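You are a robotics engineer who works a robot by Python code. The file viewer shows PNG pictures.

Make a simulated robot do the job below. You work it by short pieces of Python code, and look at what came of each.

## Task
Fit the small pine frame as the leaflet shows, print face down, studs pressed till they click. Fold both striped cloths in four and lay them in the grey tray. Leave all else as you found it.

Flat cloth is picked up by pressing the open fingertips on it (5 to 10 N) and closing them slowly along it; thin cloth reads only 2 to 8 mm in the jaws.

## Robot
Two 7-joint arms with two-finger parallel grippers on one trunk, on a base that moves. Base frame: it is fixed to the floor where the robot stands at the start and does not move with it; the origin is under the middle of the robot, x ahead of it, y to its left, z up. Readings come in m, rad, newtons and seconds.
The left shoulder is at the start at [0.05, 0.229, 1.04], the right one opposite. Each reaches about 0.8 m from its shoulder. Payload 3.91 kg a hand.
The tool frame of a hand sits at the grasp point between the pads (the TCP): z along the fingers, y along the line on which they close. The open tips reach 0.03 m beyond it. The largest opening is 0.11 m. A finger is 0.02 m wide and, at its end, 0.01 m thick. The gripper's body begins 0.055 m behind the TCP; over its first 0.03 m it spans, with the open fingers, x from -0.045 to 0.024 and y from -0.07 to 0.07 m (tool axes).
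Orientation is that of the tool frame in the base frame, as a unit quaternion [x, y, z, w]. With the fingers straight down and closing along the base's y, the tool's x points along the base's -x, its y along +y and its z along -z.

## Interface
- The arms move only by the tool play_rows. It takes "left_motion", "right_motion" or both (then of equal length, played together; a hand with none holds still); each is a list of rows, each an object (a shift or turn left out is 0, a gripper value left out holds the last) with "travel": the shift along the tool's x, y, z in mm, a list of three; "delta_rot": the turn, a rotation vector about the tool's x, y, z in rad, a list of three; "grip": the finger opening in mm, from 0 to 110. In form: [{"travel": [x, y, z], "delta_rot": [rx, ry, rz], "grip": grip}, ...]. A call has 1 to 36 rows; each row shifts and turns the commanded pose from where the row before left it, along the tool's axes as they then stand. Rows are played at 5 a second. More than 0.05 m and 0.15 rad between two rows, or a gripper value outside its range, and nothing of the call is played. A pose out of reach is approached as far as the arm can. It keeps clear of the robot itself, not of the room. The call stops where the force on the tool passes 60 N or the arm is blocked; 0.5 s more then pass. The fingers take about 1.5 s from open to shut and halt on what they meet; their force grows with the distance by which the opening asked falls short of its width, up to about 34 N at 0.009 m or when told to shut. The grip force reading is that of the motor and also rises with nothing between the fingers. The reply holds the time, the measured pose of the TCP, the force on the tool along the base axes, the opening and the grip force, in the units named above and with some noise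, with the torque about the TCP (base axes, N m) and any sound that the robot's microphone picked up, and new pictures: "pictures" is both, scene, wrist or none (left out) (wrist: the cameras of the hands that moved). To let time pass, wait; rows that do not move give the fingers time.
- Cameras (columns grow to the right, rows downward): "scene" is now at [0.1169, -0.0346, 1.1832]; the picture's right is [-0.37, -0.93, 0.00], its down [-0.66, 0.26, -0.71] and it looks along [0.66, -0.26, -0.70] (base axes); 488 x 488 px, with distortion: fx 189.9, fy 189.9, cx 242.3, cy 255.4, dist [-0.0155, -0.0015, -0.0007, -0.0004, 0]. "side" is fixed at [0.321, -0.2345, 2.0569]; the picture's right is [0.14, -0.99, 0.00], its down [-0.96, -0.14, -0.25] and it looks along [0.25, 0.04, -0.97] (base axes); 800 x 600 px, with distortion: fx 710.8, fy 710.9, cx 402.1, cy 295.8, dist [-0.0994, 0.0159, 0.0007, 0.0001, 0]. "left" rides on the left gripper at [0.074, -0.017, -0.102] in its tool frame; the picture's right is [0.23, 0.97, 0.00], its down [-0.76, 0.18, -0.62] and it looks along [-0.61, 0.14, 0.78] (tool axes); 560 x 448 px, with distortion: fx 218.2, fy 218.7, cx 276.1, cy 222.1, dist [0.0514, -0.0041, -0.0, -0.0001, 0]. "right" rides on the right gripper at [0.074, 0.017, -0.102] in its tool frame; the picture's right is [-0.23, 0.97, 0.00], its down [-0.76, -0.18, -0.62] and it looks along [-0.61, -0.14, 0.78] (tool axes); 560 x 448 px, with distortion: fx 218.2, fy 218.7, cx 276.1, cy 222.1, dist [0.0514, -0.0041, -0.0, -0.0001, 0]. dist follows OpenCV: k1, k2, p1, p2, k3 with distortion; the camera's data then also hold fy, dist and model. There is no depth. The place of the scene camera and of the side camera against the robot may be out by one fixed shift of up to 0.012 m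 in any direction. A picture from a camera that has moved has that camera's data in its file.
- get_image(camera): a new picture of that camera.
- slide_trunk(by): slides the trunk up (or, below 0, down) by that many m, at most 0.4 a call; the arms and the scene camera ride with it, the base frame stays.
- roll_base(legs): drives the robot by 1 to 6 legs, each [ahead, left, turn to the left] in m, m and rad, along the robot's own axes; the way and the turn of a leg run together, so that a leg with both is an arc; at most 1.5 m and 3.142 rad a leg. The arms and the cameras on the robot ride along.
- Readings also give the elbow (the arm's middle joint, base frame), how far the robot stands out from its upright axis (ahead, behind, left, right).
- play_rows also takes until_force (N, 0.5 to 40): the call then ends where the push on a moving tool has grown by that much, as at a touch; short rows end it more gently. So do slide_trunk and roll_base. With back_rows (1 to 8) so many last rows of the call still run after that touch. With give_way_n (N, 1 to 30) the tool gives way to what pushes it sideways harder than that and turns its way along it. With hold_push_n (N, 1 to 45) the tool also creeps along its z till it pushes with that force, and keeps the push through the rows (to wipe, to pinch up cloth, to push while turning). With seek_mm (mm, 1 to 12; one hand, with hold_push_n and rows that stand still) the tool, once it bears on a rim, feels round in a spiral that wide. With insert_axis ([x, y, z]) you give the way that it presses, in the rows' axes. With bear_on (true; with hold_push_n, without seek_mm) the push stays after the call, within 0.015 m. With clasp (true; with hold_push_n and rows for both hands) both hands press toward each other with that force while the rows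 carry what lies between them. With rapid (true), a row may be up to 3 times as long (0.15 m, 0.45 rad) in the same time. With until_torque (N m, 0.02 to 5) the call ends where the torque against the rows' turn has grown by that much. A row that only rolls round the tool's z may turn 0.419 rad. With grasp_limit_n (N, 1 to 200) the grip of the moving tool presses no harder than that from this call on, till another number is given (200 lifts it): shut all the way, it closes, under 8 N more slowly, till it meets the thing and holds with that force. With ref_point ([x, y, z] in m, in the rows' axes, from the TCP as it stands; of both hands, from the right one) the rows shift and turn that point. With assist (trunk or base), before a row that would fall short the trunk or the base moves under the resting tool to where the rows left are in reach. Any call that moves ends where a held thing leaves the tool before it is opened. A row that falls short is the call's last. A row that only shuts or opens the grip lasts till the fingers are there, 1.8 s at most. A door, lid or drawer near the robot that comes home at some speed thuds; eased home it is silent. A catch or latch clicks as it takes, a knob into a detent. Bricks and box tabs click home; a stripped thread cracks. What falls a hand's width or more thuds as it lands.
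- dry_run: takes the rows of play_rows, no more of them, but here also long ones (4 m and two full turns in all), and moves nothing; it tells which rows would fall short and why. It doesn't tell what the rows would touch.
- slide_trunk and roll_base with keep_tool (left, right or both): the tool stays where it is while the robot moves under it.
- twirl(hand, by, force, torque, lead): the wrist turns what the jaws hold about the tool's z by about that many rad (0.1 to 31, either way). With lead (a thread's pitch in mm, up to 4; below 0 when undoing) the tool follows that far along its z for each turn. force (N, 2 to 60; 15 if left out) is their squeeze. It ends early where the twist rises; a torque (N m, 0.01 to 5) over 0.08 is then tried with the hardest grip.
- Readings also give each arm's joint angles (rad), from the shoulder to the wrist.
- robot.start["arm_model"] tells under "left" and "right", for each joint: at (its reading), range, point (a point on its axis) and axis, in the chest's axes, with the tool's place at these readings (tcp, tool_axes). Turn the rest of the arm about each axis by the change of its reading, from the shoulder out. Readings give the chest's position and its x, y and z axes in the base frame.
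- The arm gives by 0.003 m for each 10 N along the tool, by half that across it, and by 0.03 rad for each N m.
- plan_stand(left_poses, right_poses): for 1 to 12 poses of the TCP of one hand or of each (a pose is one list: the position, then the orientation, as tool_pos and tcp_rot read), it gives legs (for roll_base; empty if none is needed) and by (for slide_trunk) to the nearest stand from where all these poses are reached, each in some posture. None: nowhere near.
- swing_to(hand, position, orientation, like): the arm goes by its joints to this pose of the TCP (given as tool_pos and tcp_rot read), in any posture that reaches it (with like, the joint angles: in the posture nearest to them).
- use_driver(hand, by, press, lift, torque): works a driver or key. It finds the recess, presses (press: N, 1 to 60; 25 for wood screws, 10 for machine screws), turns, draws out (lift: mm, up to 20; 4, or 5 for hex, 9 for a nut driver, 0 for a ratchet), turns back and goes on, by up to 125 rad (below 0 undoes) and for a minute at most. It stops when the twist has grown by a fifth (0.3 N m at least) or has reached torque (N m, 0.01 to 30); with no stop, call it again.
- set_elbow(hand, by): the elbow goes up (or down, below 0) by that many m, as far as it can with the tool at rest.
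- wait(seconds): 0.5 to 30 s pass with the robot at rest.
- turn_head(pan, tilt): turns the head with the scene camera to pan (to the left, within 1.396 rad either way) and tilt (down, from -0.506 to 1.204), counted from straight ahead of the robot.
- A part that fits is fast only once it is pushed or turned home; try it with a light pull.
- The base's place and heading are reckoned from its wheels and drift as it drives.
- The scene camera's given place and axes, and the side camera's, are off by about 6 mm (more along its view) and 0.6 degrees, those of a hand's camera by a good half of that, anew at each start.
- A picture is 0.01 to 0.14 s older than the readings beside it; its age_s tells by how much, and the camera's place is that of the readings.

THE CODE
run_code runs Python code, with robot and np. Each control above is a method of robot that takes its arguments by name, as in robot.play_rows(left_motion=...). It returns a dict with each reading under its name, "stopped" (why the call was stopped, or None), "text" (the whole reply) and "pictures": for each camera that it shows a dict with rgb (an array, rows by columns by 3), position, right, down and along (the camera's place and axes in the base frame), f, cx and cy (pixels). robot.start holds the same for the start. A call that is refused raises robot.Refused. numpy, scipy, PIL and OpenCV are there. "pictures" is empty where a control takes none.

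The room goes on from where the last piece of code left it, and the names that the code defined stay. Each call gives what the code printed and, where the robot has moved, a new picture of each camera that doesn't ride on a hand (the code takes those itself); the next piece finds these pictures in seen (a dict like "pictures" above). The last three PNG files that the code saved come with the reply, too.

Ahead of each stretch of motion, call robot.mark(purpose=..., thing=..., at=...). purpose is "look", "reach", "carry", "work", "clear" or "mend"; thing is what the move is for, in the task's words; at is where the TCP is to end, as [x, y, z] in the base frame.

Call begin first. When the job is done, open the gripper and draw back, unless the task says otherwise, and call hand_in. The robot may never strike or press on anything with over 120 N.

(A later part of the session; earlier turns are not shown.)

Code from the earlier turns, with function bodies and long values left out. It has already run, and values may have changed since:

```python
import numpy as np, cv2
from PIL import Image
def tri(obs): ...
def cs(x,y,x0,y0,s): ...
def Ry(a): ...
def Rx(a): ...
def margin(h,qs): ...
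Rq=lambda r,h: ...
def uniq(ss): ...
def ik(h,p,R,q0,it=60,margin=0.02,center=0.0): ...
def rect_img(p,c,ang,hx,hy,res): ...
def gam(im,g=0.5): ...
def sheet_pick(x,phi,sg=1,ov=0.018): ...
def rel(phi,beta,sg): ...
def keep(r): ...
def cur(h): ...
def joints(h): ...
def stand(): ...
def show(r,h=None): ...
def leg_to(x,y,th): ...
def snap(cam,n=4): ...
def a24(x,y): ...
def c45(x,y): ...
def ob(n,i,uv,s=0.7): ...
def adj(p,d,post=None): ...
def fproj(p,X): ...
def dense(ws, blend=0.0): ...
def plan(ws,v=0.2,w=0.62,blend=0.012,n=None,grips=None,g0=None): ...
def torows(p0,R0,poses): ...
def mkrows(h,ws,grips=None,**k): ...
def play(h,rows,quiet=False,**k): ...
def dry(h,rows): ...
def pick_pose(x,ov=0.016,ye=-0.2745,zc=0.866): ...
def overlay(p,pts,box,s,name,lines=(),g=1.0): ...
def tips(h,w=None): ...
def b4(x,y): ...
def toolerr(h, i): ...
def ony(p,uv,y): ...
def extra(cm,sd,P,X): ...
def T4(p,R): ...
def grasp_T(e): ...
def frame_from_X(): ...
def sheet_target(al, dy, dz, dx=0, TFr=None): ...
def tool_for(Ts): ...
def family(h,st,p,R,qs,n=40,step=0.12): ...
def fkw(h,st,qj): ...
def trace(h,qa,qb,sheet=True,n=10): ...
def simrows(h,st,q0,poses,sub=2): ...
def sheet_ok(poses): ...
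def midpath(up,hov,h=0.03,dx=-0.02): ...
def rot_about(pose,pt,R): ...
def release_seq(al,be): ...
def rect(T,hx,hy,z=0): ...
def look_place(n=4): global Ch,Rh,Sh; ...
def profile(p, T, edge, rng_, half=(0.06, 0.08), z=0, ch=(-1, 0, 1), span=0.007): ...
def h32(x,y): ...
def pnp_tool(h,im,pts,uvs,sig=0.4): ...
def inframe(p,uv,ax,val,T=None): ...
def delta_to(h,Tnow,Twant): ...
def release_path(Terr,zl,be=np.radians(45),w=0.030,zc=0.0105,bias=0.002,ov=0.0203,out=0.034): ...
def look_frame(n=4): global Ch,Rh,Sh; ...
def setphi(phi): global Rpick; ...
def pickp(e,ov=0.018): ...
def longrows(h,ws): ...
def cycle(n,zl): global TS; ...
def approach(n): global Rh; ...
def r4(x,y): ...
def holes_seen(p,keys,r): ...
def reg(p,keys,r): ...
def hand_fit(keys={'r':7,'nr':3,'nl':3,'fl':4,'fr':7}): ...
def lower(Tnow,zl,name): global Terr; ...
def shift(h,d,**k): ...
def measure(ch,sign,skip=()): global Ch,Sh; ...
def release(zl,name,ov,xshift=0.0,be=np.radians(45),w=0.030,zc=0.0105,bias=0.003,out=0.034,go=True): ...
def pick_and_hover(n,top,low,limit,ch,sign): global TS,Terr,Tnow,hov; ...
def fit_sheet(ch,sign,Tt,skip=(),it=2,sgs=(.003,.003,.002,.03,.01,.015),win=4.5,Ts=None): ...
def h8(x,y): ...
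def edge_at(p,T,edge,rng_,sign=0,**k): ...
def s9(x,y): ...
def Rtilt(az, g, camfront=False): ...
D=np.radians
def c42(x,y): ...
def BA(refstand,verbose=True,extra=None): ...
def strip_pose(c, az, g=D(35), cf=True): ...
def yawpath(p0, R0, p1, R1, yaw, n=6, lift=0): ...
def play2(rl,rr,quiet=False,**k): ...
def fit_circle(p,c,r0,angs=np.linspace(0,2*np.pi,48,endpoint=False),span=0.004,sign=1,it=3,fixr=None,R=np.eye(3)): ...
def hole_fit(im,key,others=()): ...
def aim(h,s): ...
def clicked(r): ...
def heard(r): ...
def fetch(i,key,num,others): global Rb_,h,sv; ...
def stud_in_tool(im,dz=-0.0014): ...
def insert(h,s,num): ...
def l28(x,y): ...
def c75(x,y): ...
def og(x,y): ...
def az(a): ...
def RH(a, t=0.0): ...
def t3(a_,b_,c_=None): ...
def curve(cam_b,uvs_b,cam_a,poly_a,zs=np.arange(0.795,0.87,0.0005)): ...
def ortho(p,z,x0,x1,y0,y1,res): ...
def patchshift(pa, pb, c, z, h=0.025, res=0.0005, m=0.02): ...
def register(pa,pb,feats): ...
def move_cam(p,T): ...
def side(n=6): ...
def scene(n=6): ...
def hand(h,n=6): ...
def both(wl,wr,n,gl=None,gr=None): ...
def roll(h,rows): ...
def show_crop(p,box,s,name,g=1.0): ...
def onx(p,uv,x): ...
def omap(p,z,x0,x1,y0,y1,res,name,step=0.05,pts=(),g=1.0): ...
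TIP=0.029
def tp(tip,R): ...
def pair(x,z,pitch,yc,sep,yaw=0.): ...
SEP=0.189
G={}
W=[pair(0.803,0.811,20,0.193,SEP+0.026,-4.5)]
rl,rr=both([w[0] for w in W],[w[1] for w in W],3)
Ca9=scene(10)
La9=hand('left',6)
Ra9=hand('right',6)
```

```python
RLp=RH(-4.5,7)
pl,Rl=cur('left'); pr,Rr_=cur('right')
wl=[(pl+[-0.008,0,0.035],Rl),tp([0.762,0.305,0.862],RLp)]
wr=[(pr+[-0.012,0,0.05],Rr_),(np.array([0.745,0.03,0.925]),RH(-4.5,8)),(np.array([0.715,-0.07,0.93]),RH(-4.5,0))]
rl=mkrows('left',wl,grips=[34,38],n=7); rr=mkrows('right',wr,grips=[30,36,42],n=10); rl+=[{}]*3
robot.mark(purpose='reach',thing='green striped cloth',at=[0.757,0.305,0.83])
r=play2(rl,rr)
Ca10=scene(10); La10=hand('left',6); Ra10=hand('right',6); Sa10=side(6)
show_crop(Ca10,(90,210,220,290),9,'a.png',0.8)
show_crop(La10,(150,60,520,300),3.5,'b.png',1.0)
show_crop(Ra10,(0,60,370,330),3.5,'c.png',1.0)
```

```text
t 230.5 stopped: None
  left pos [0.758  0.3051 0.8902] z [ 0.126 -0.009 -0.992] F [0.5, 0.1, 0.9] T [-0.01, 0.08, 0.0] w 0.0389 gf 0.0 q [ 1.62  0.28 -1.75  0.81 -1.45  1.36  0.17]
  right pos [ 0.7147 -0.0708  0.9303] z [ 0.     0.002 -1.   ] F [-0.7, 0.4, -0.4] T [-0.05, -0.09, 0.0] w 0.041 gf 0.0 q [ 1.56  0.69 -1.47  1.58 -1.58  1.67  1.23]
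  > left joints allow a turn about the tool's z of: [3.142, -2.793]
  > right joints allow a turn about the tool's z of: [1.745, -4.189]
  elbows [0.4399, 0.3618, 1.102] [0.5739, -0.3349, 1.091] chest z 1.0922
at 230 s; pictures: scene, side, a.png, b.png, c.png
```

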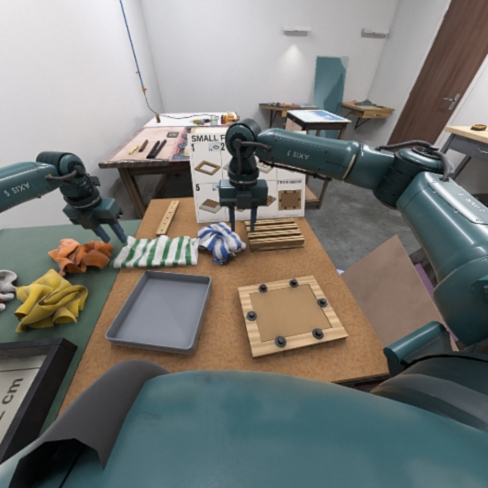

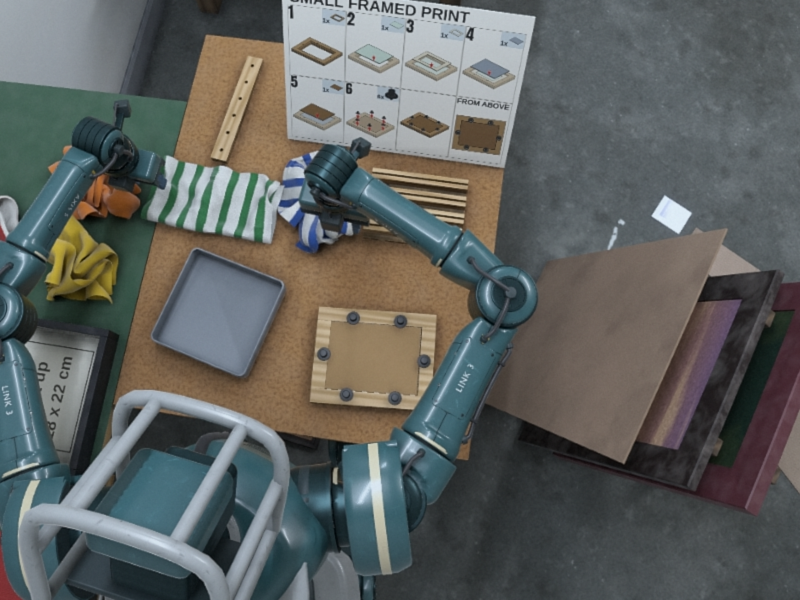

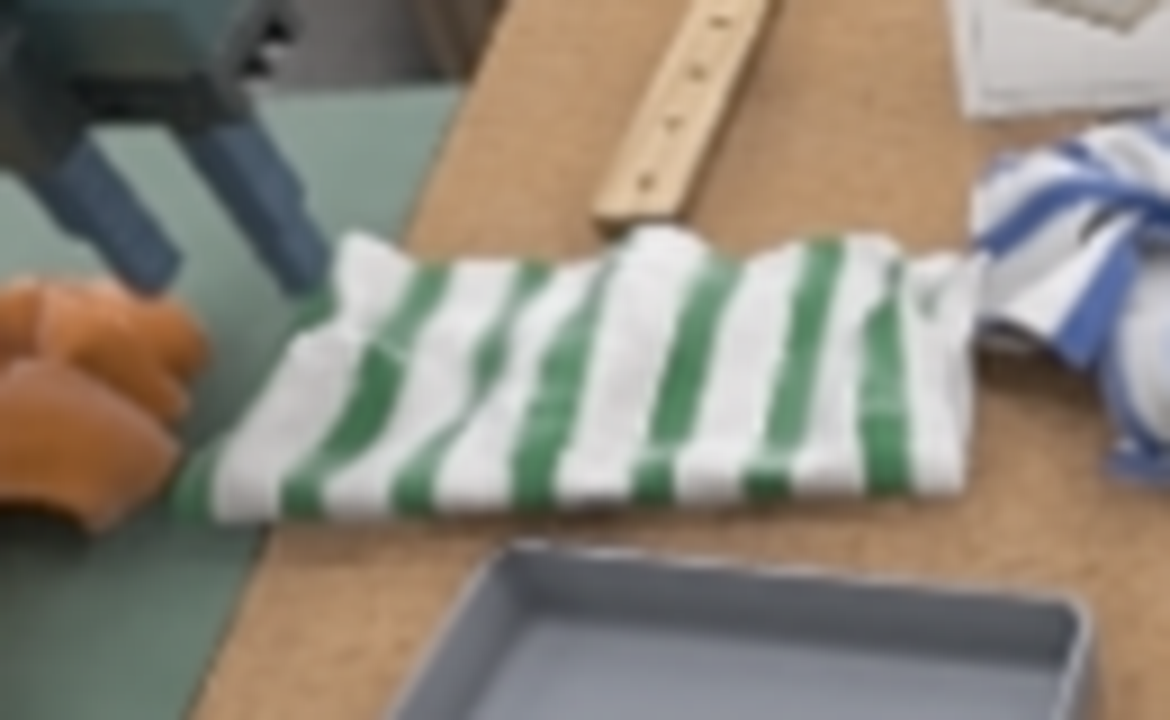

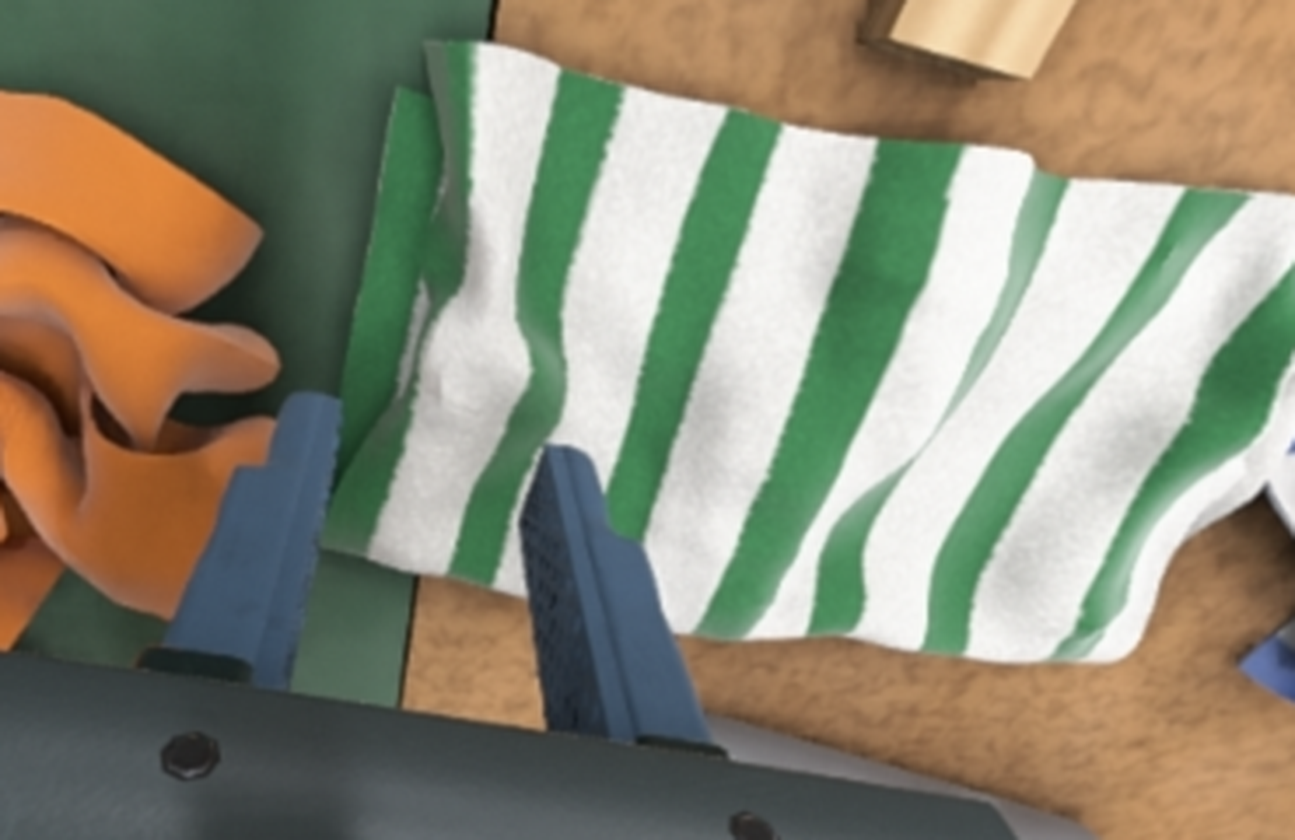

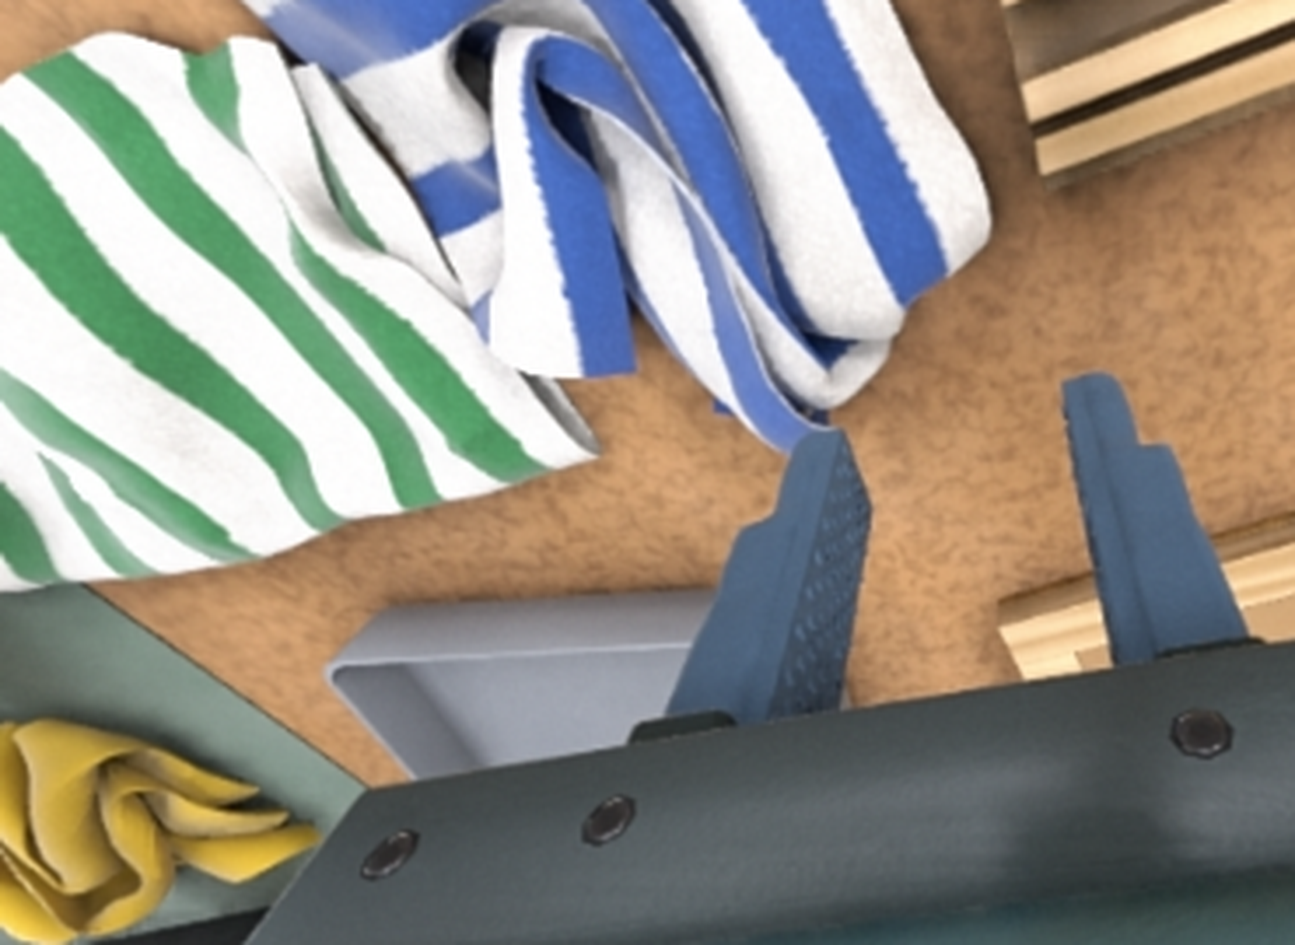

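```python
omap(La10,0.801,0.66,0.86,0.03,0.37,0.0003,'a.png',step=0.02)
omap(Sa10,0.808,0.66,0.86,0.03,0.37,0.0003,'b.png',step=0.02)
print(np.round(tips('left'),4)); print(La10['position'])
```

```text
[[0.7701 0.2846 0.8617]
 [0.7692 0.2747 0.8617]
 [0.7732 0.3234 0.8617]
 [0.7741 0.3334 0.8617]
 [0.7503 0.2863 0.8592]
 [0.7495 0.2763 0.8591]
 [0.7535 0.325  0.8592]
 [0.7543 0.335  0.8592]]
[0.8227 0.3154 1.0033]
at 230 s; pictures: a.png, b.png
```

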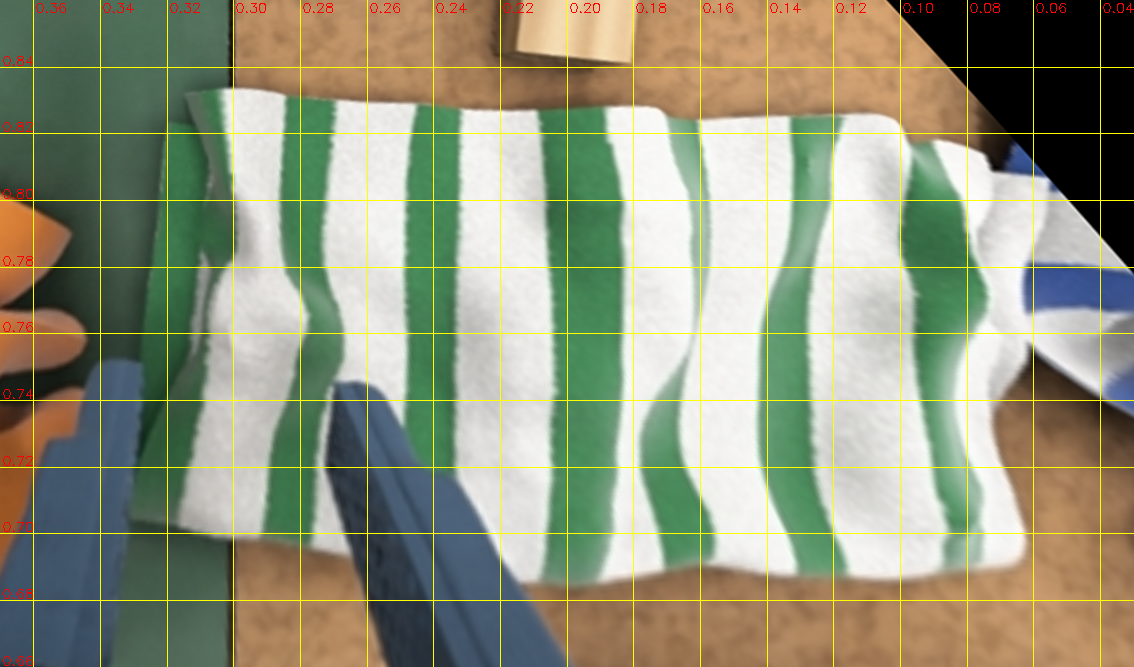

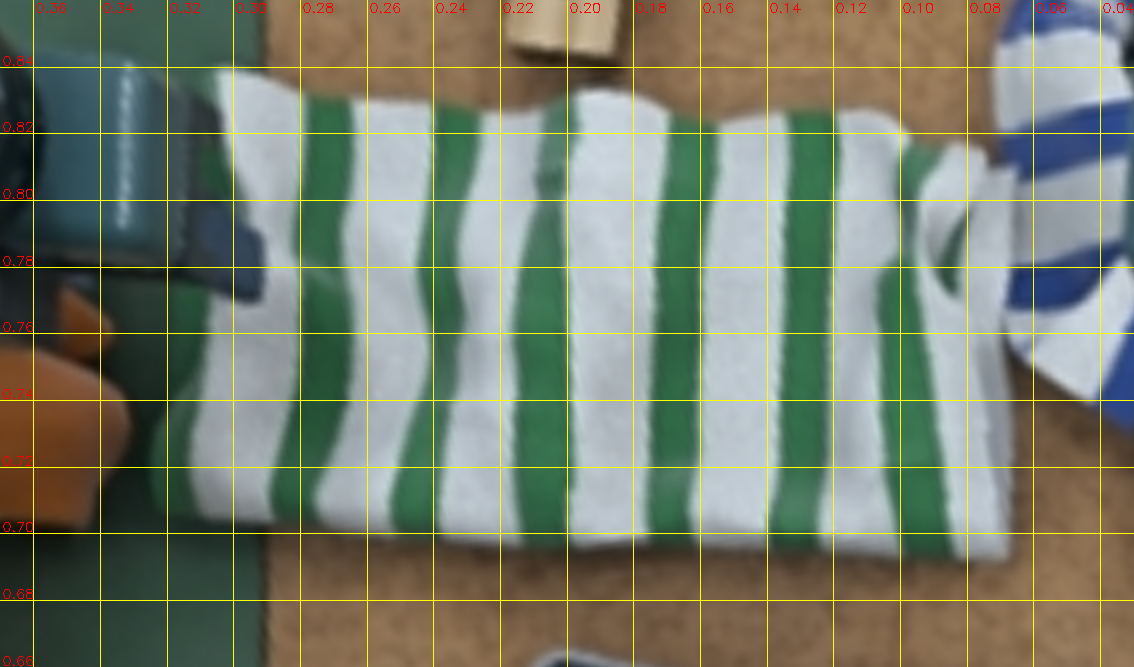

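```python
RLq=RLp@Rx(D(-1.5))
g1=tp([0.766,0.301,0.810],RLq)
robot.mark(purpose='reach',thing='green striped cloth',at=(g1[0]-[0,0,0.008]).tolist())
rows=mkrows('left',[g1],grips=[36],v=0.08)
r=play('left',rows,quiet=True)
r=play('left',[{'travel':[0,0,2.0]} for _ in range(8)],until_force=4)
Lx=hand('left',4); show_crop(Lx,(150,60,520,300),3.5,'a.png',1.0)
```

```text
t 233.3 stopped: stopped in row 5 (left hand): the force on the tool changed by as much as was asked; the commanded pose now lies on the row's line, as far along as the tool got
  left pos [0.7632 0.3015 0.8343] z [ 0.12  -0.035 -0.992] F [0.2, 0.0, 1.3] T [0.02, 0.06, -0.01] w 0.0359 gf 0.0 q [ 1.51  0.23 -1.75  0.7  -1.45  1.28  0.12]
  > left joints allow a turn about the tool's z of: [2.967, -2.793]
  > stopped in row 5 (left hand): the force on the tool changed by as much as was asked; the commanded pose now lies on the row's line, as far along as the tool got
at 233 s; pictures: scene, side, a.png
```

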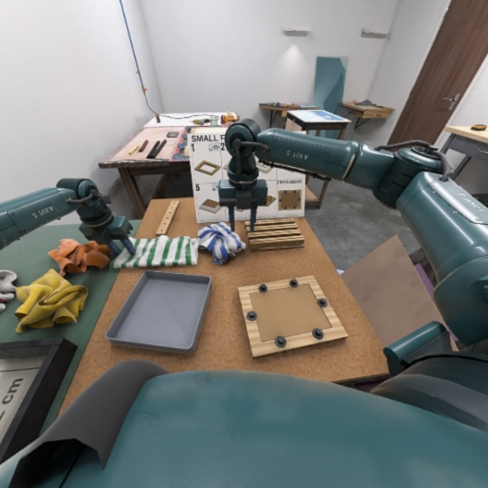

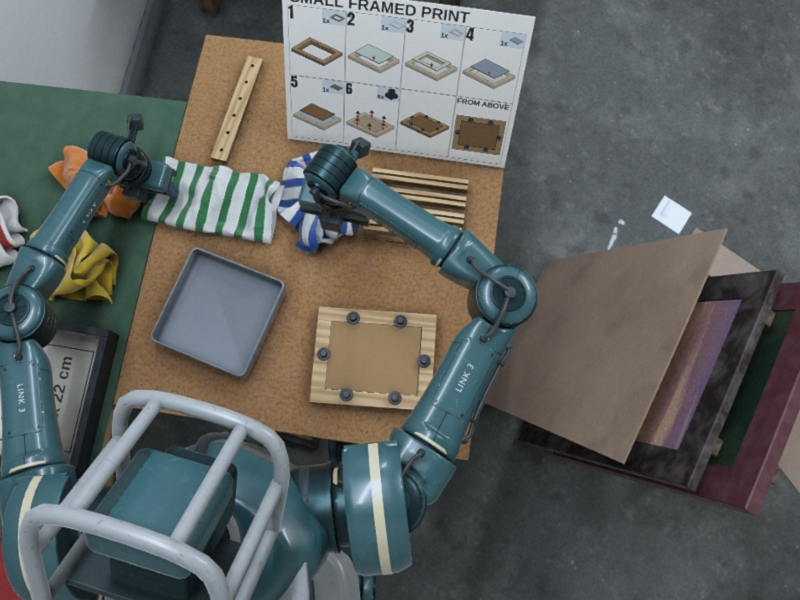

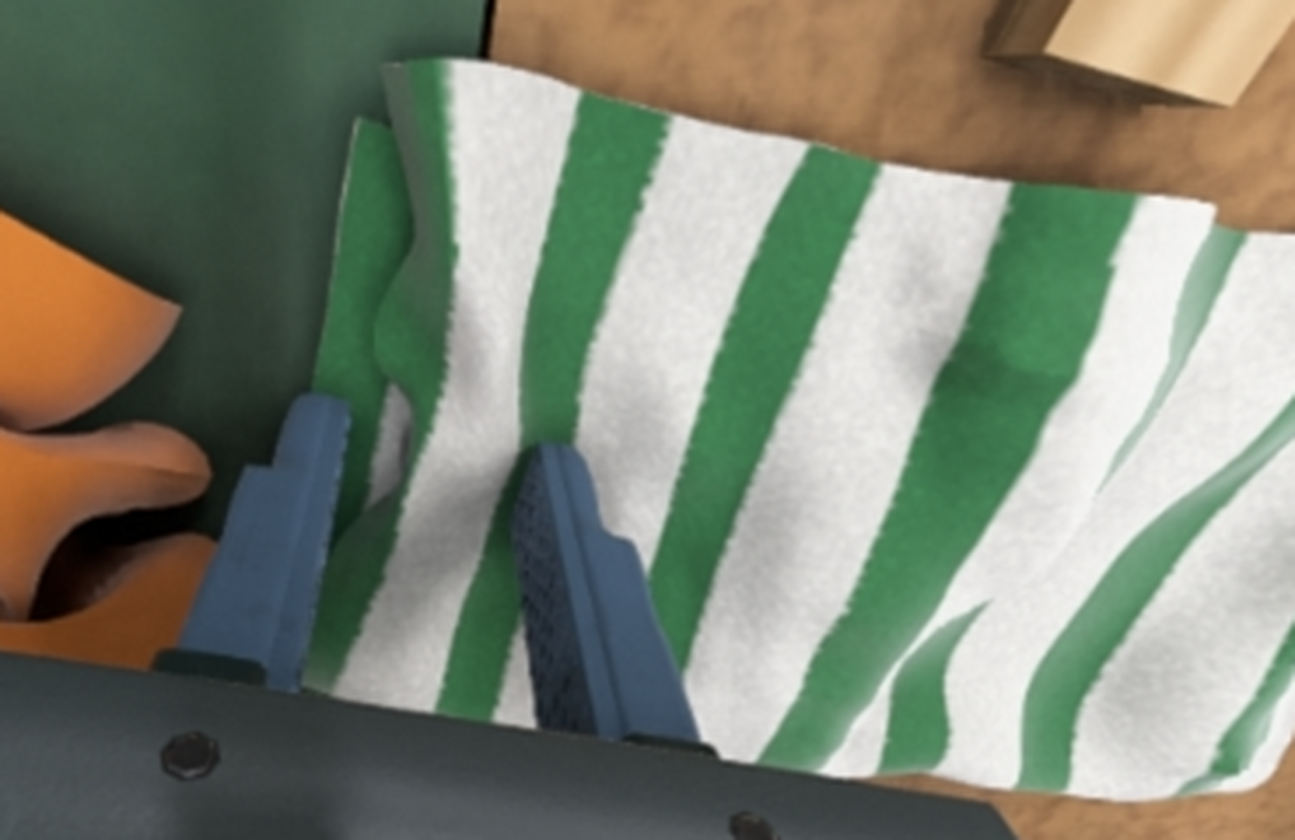

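```python
robot.mark(purpose='work',thing='green striped cloth',at=cur('left')[0].tolist())
r=play('left',[{},{},{},{}],hold_push_n=7)
```

```text
t 234.4 stopped: None
  left pos [0.7635 0.3016 0.834 ] z [ 0.119 -0.034 -0.992] F [-1.3, -0.7, 8.1] T [0.23, 0.15, 0.04] w 0.0357 gf 0.0 q [ 1.51  0.23 -1.74  0.69 -1.45  1.28  0.11]
  > left joints allow a turn about the tool's z of: [2.967, -2.793]
at 234 s; pictures: scene, side
```

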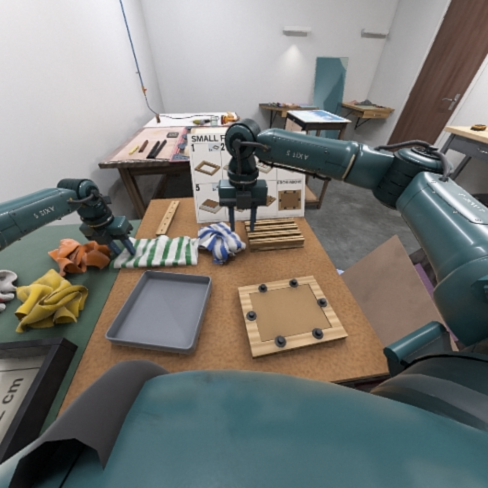

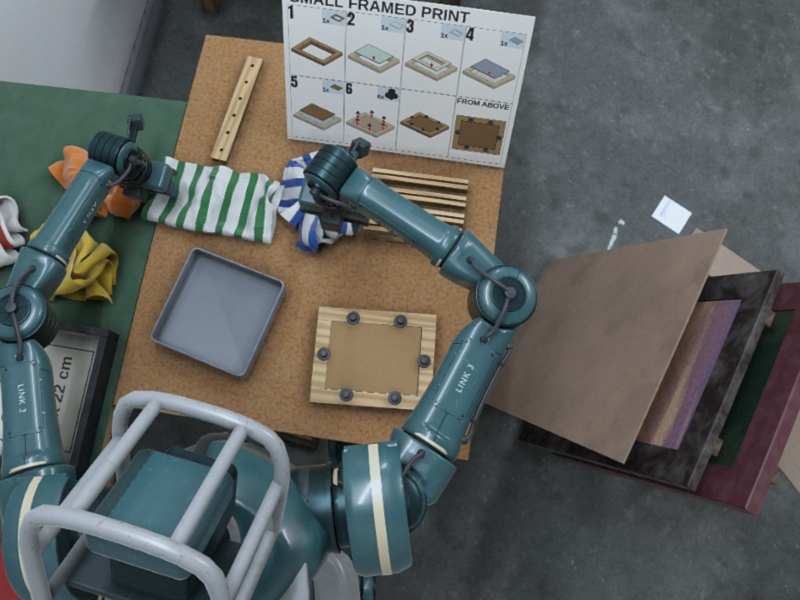

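```python
r=play('left',[{'delta_rot':[float(D(1.5)),0,0],'travel':[0,0.7,0]},{},{},{}],hold_push_n=7)
```

```text
t 235.4 stopped: None
  left pos [0.7632 0.3012 0.8335] z [ 0.123 -0.015 -0.992] F [-0.6, 0.0, 7.3] T [0.02, 0.1, -0.03] w 0.0359 gf 0.0 q [ 1.51  0.23 -1.76  0.7  -1.47  1.28  0.14]
  > left joints allow a turn about the tool's z of: [3.142, -2.793]
at 235 s; pictures: scene, side
```

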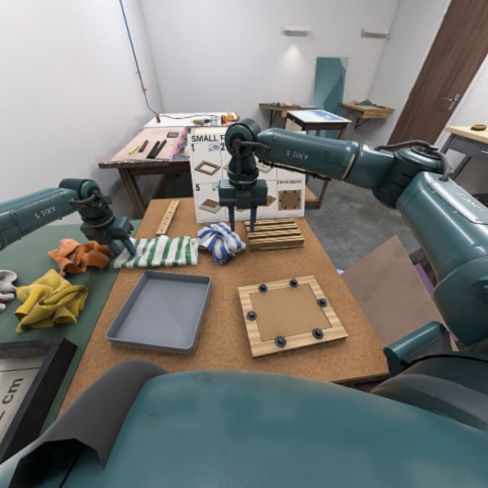

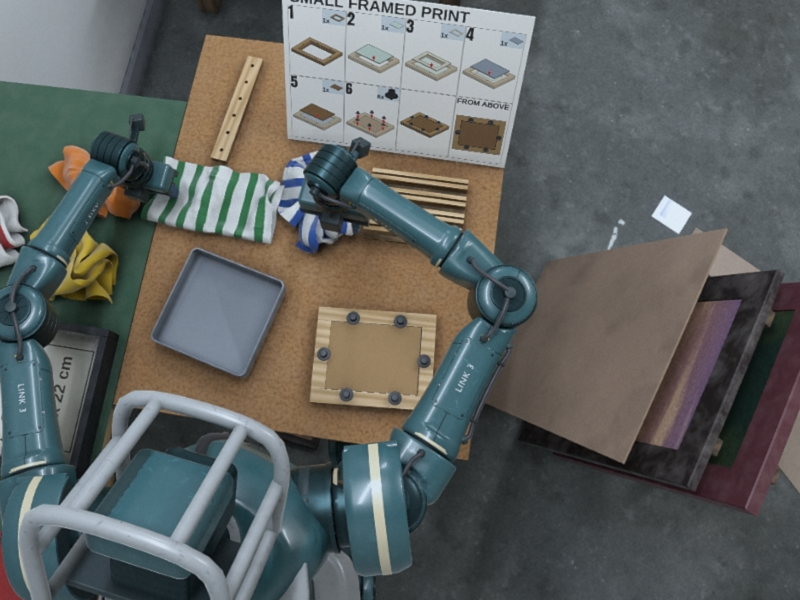

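```python
rows=[{'grip':g} for g in (31,26,21,15)]+[{'grip':0},{},{}]
r=play('left',rows,hold_push_n=7)
La11=hand('left',6); Ca11=scene(8); Ra11=hand('right',4)
show_crop(La11,(150,60,520,300),3.5,'a.png',1.0); show_crop(Ca11,(90,210,220,290),9,'b.png',0.8); show_crop(Ra11,(0,60,370,330),3.5,'c.png',1.0)
```

```text
t 238.6 stopped: None
  left pos [0.764  0.2999 0.8337] z [ 0.123 -0.013 -0.992] F [-1.1, -1.5, 7.7] T [-0.02, 0.14, 0.0] w 0.0031 gf 34.1 q [ 1.51  0.22 -1.76  0.7  -1.47  1.28  0.13]
  > left joints allow a turn about the tool's z of: [3.142, -2.793]
at 239 s; pictures: scene, side, a.png, b.png, c.png
```

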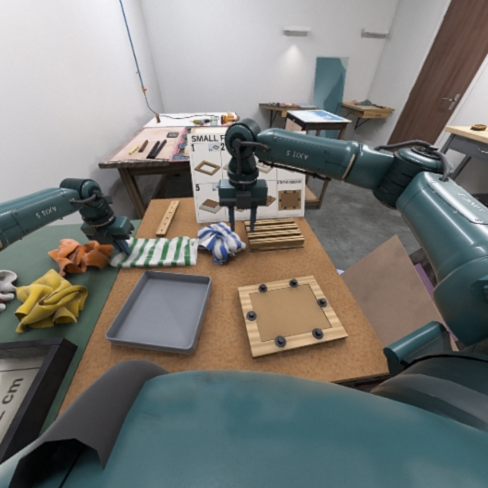

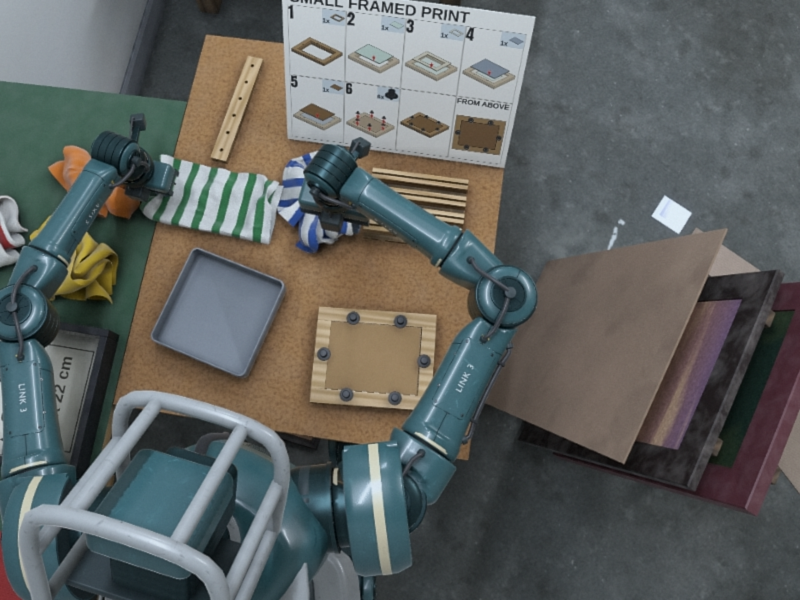

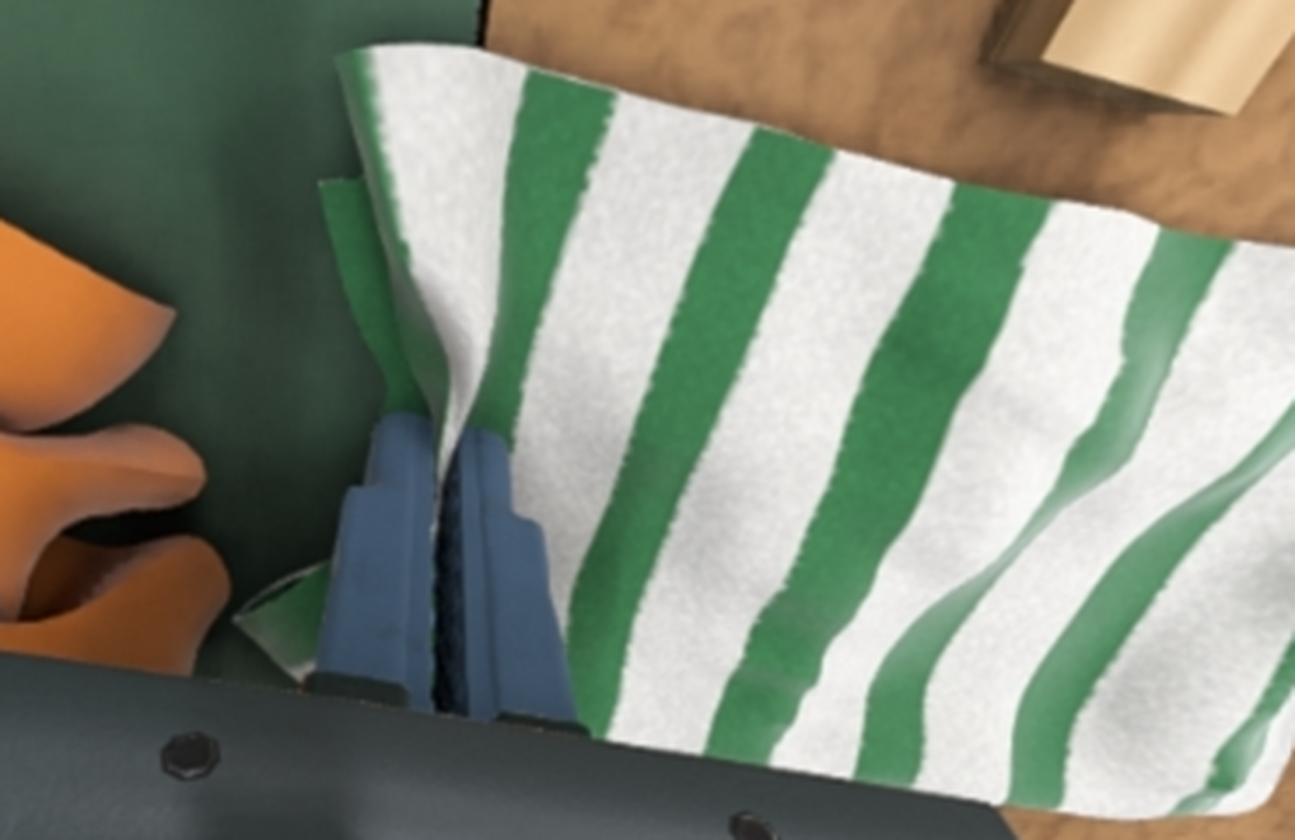

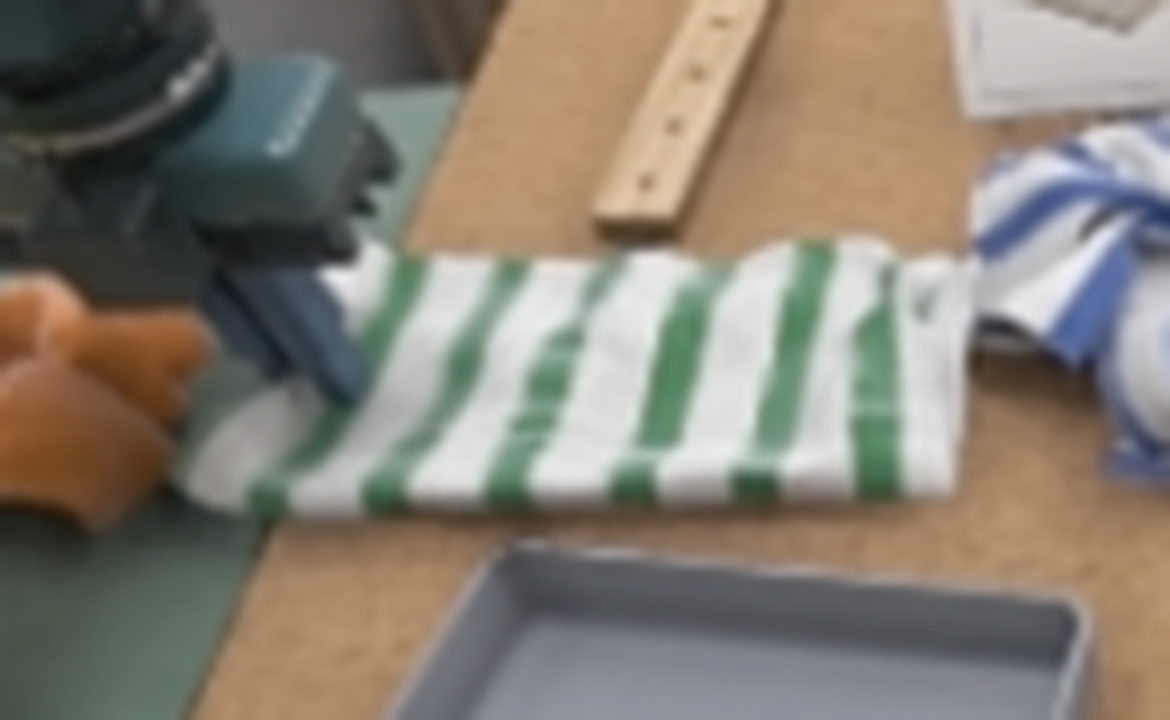

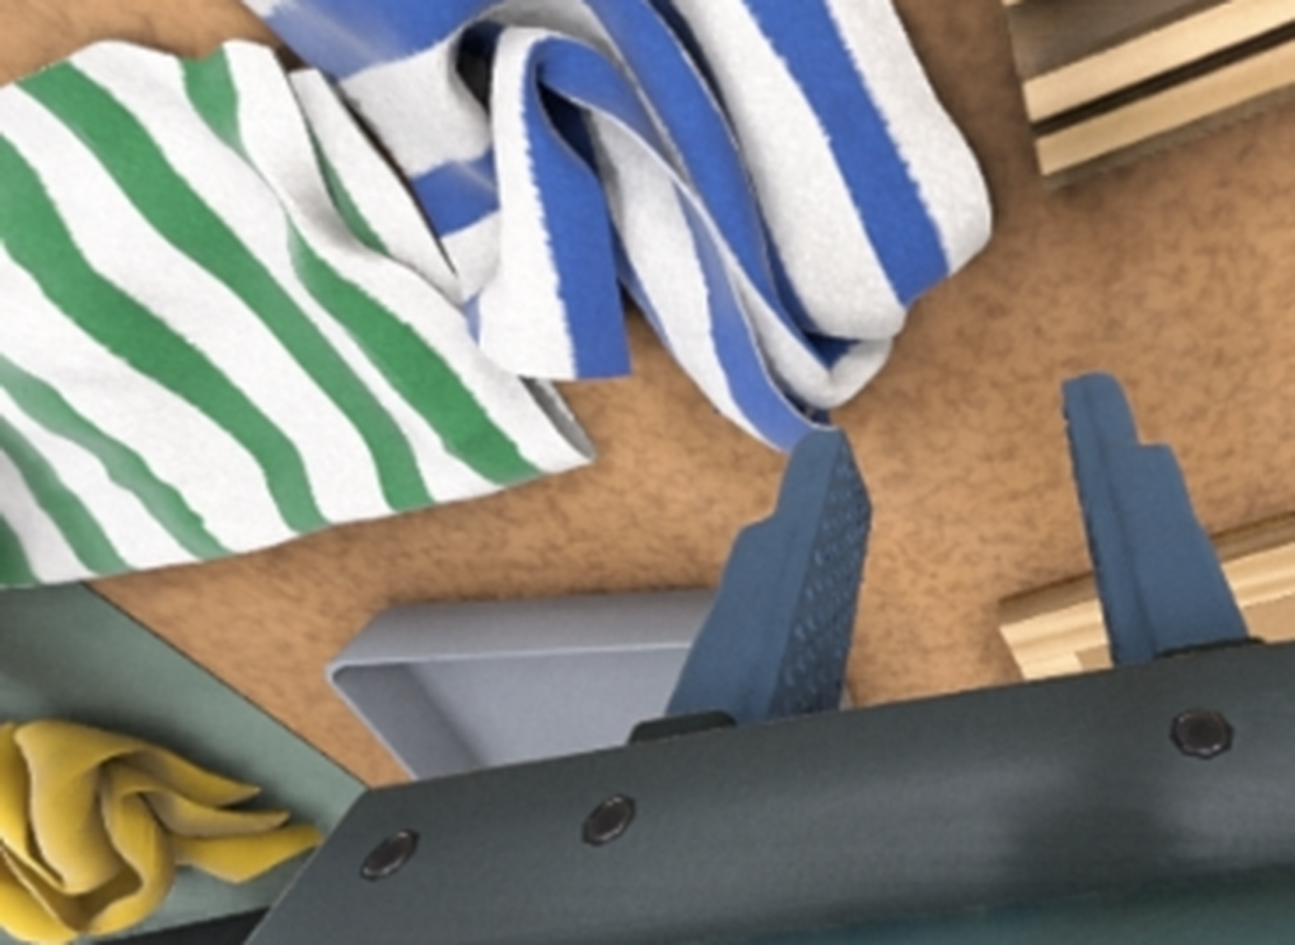

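```python
robot.mark(purpose='work',thing='green striped cloth',at=[0.75,0.125,0.845])
rows=mkrows('left',[tp([0.768,0.314,0.828],RLp),tp([0.766,0.30,0.868],RLp@Rx(D(3)))],v=0.06)
r=play('left',rows)
La11=hand('left',6); Ca11=scene(8); Sa11=side(4)
show_crop(La11,(150,60,520,300),3.5,'a.png',1.0); show_crop(Ca11,(90,210,220,290),9,'b.png',0.8); omap(Sa11,0.808,0.66,0.86,0.03,0.37,0.0003,'c.png',step=0.02)
```

```text
t 240.5 stopped: None
  left pos [0.7627 0.3003 0.8933] z [ 0.121  0.035 -0.992] F [0.2, -0.1, 0.9] T [-0.02, 0.04, -0.01] w 0.0031 gf 34.4 q [ 1.62  0.24 -1.76  0.77 -1.48  1.38  0.19]
  > left joints allow a turn about the tool's z of: [3.142, -2.793]
at 241 s; pictures: scene, side, a.png, b.png, c.png
```

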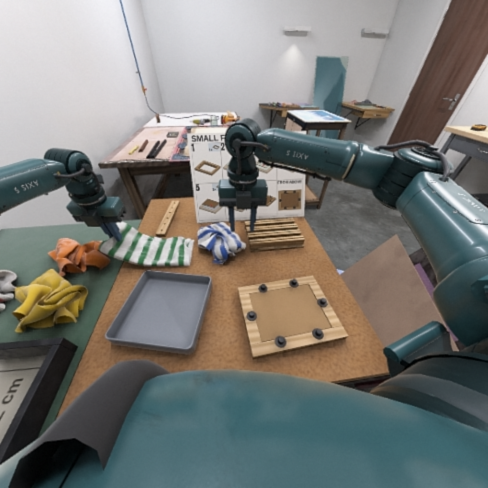

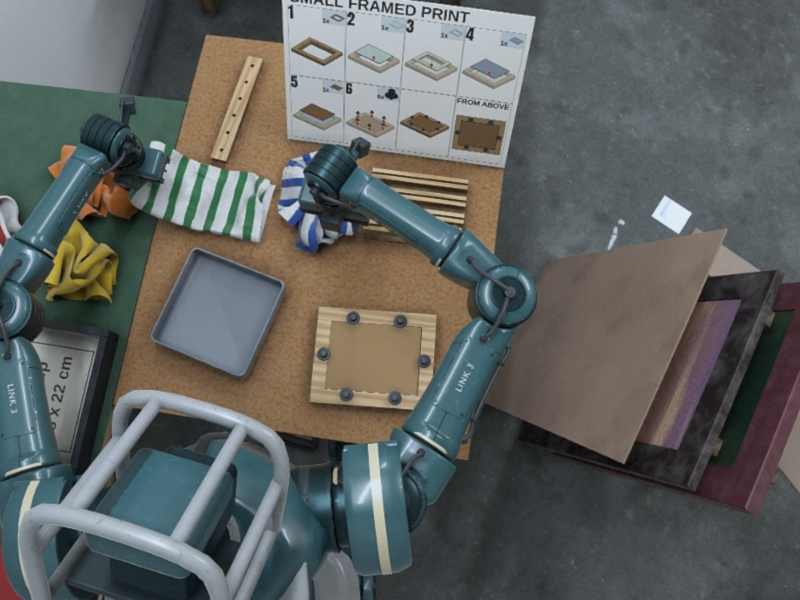

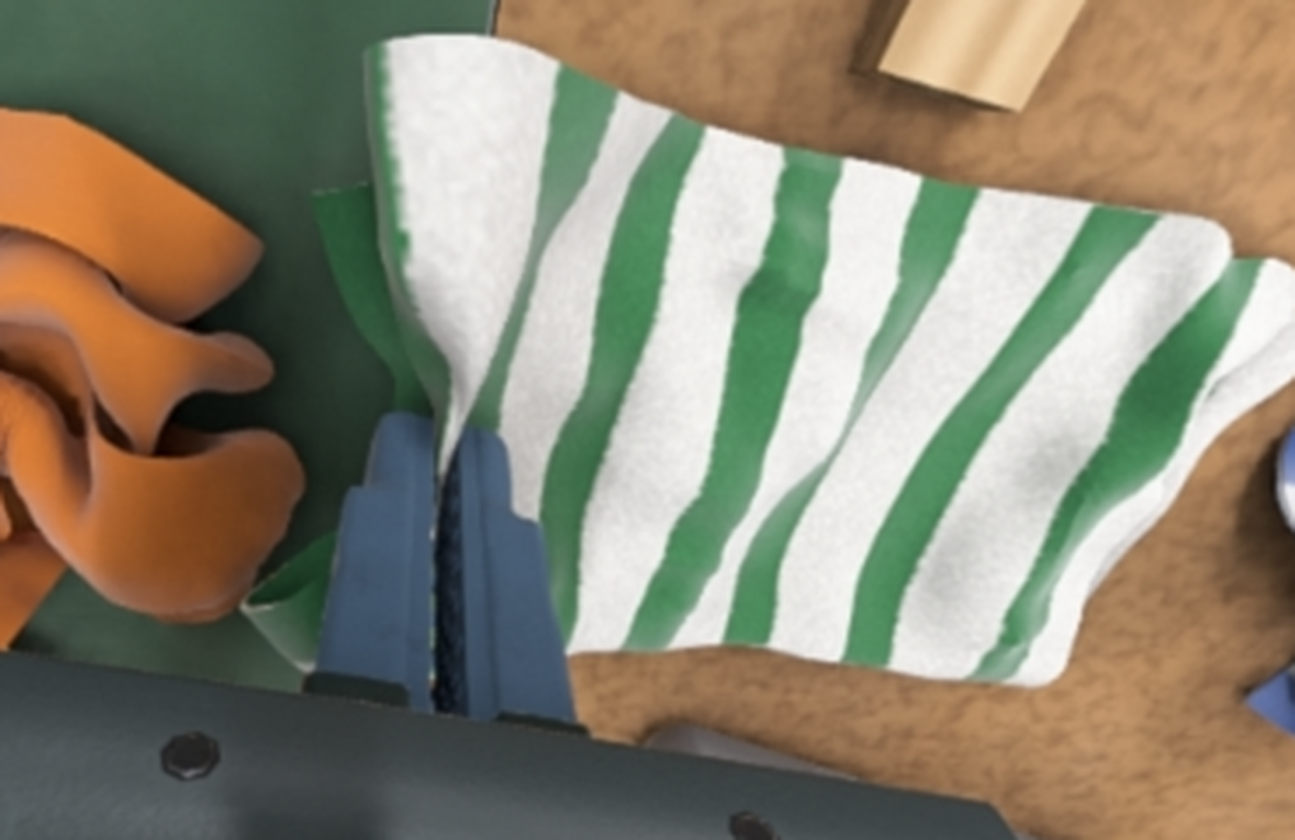

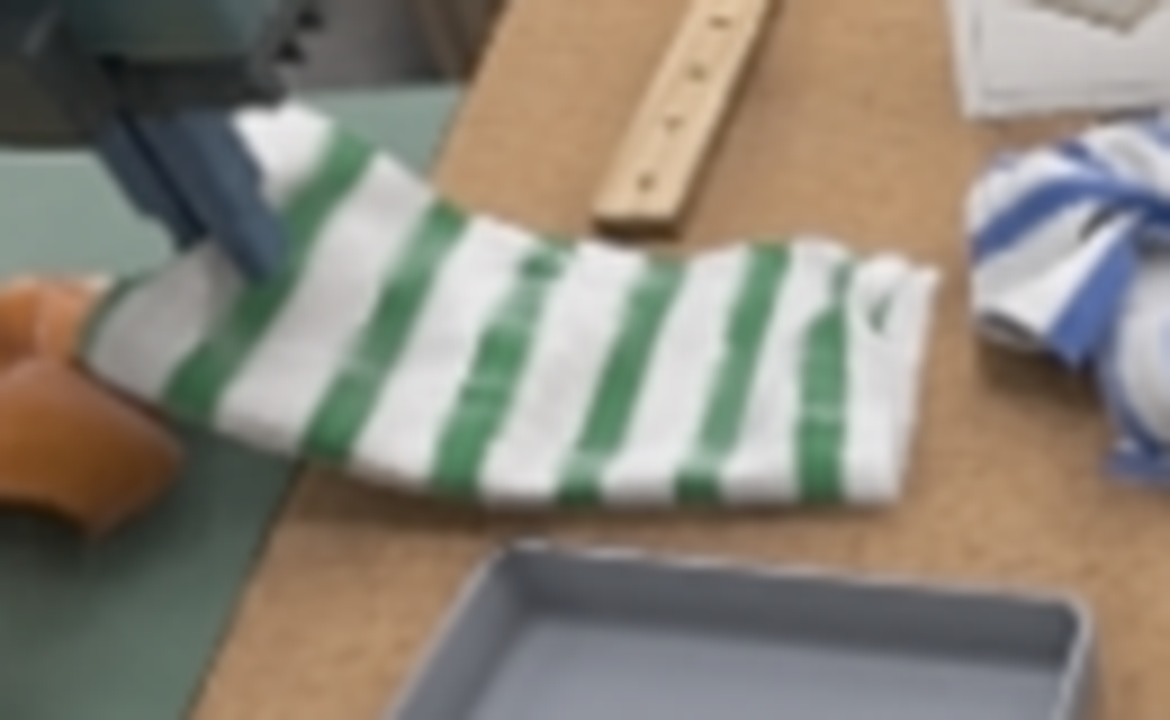

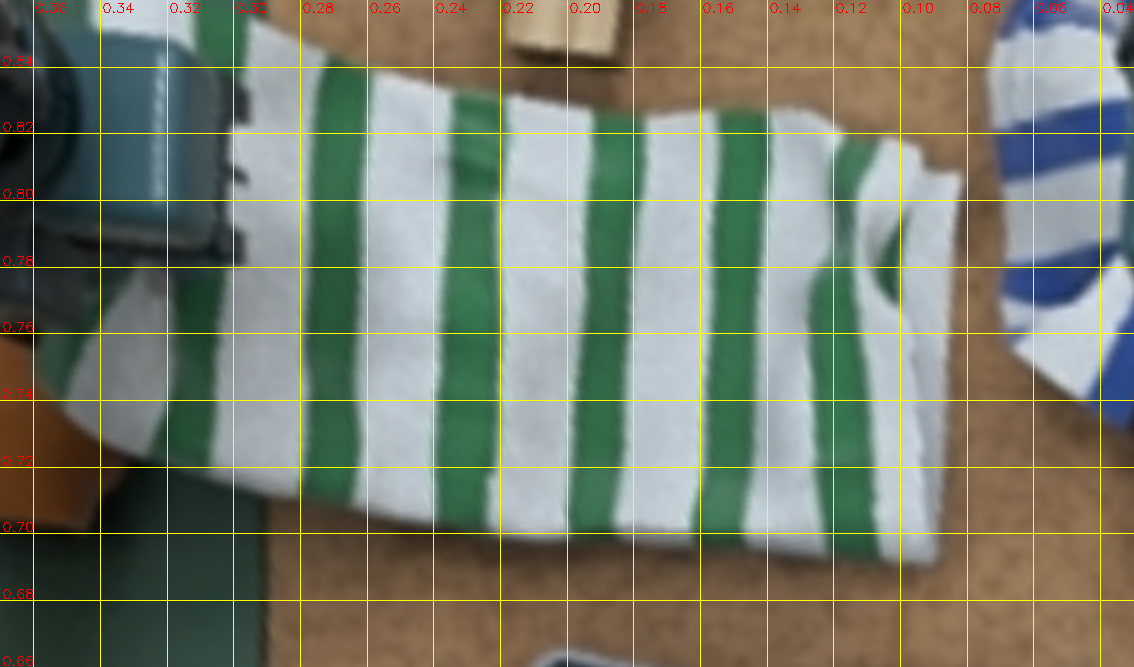

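```python
TC=np.array([0.554,0.136,0.0]); e1=az(-13); e2=az(77)
def tray(a,b,z): return TC+a*e1+b*e2+np.array([0,0,z])
RT=RH(-13,7)
ws=[tp([0.762,0.262,0.95],RLp@Rx(D(12))),tp([0.752,0.215,1.03],RH(-6,7)@Rx(D(20))),tp([0.68,0.205,1.068],RH(-10,7)@Rx(D(20))),tp(tray(0.003,0.088,1.062),RT@Rx(D(20)))]
rows=mkrows('left',ws,v=0.12)
d=robot.dry_run(left_motion=rows); print(len(rows),d['text'][:300])
robot.mark(purpose='carry',thing='green striped cloth',at=ws[-1][0].tolist())
r=play('left',rows)
La12=hand('left',6); Ca12=scene(8); Sa12=side(4); Ra12=hand('right',4)
show_crop(Ca12,(20,120,260,370),4.5,'a.png',0.75); show_crop(Sa12,(60,170,320,400),4.5,'b.png',0.8)
Image.fromarray(np.hstack([La12['rgb'],Ra12['rgb']]).astype(np.uint8)).save('c.png')
```

```text
18 every row is in reach
t 244.6 stopped: None
  left pos [0.571  0.2097 1.0885] z [ 0.187  0.313 -0.931] F [0.2, -0.5, 1.3] T [-0.04, 0.06, 0.05] w 0.0031 gf 33.8 q [ 2.16  0.46 -1.72  1.78 -1.36  1.76  0.79]
  > left joints allow a turn about the tool's z of: [3.665, -2.269]
at 245 s; pictures: scene, side, a.png, b.png, c.png
```

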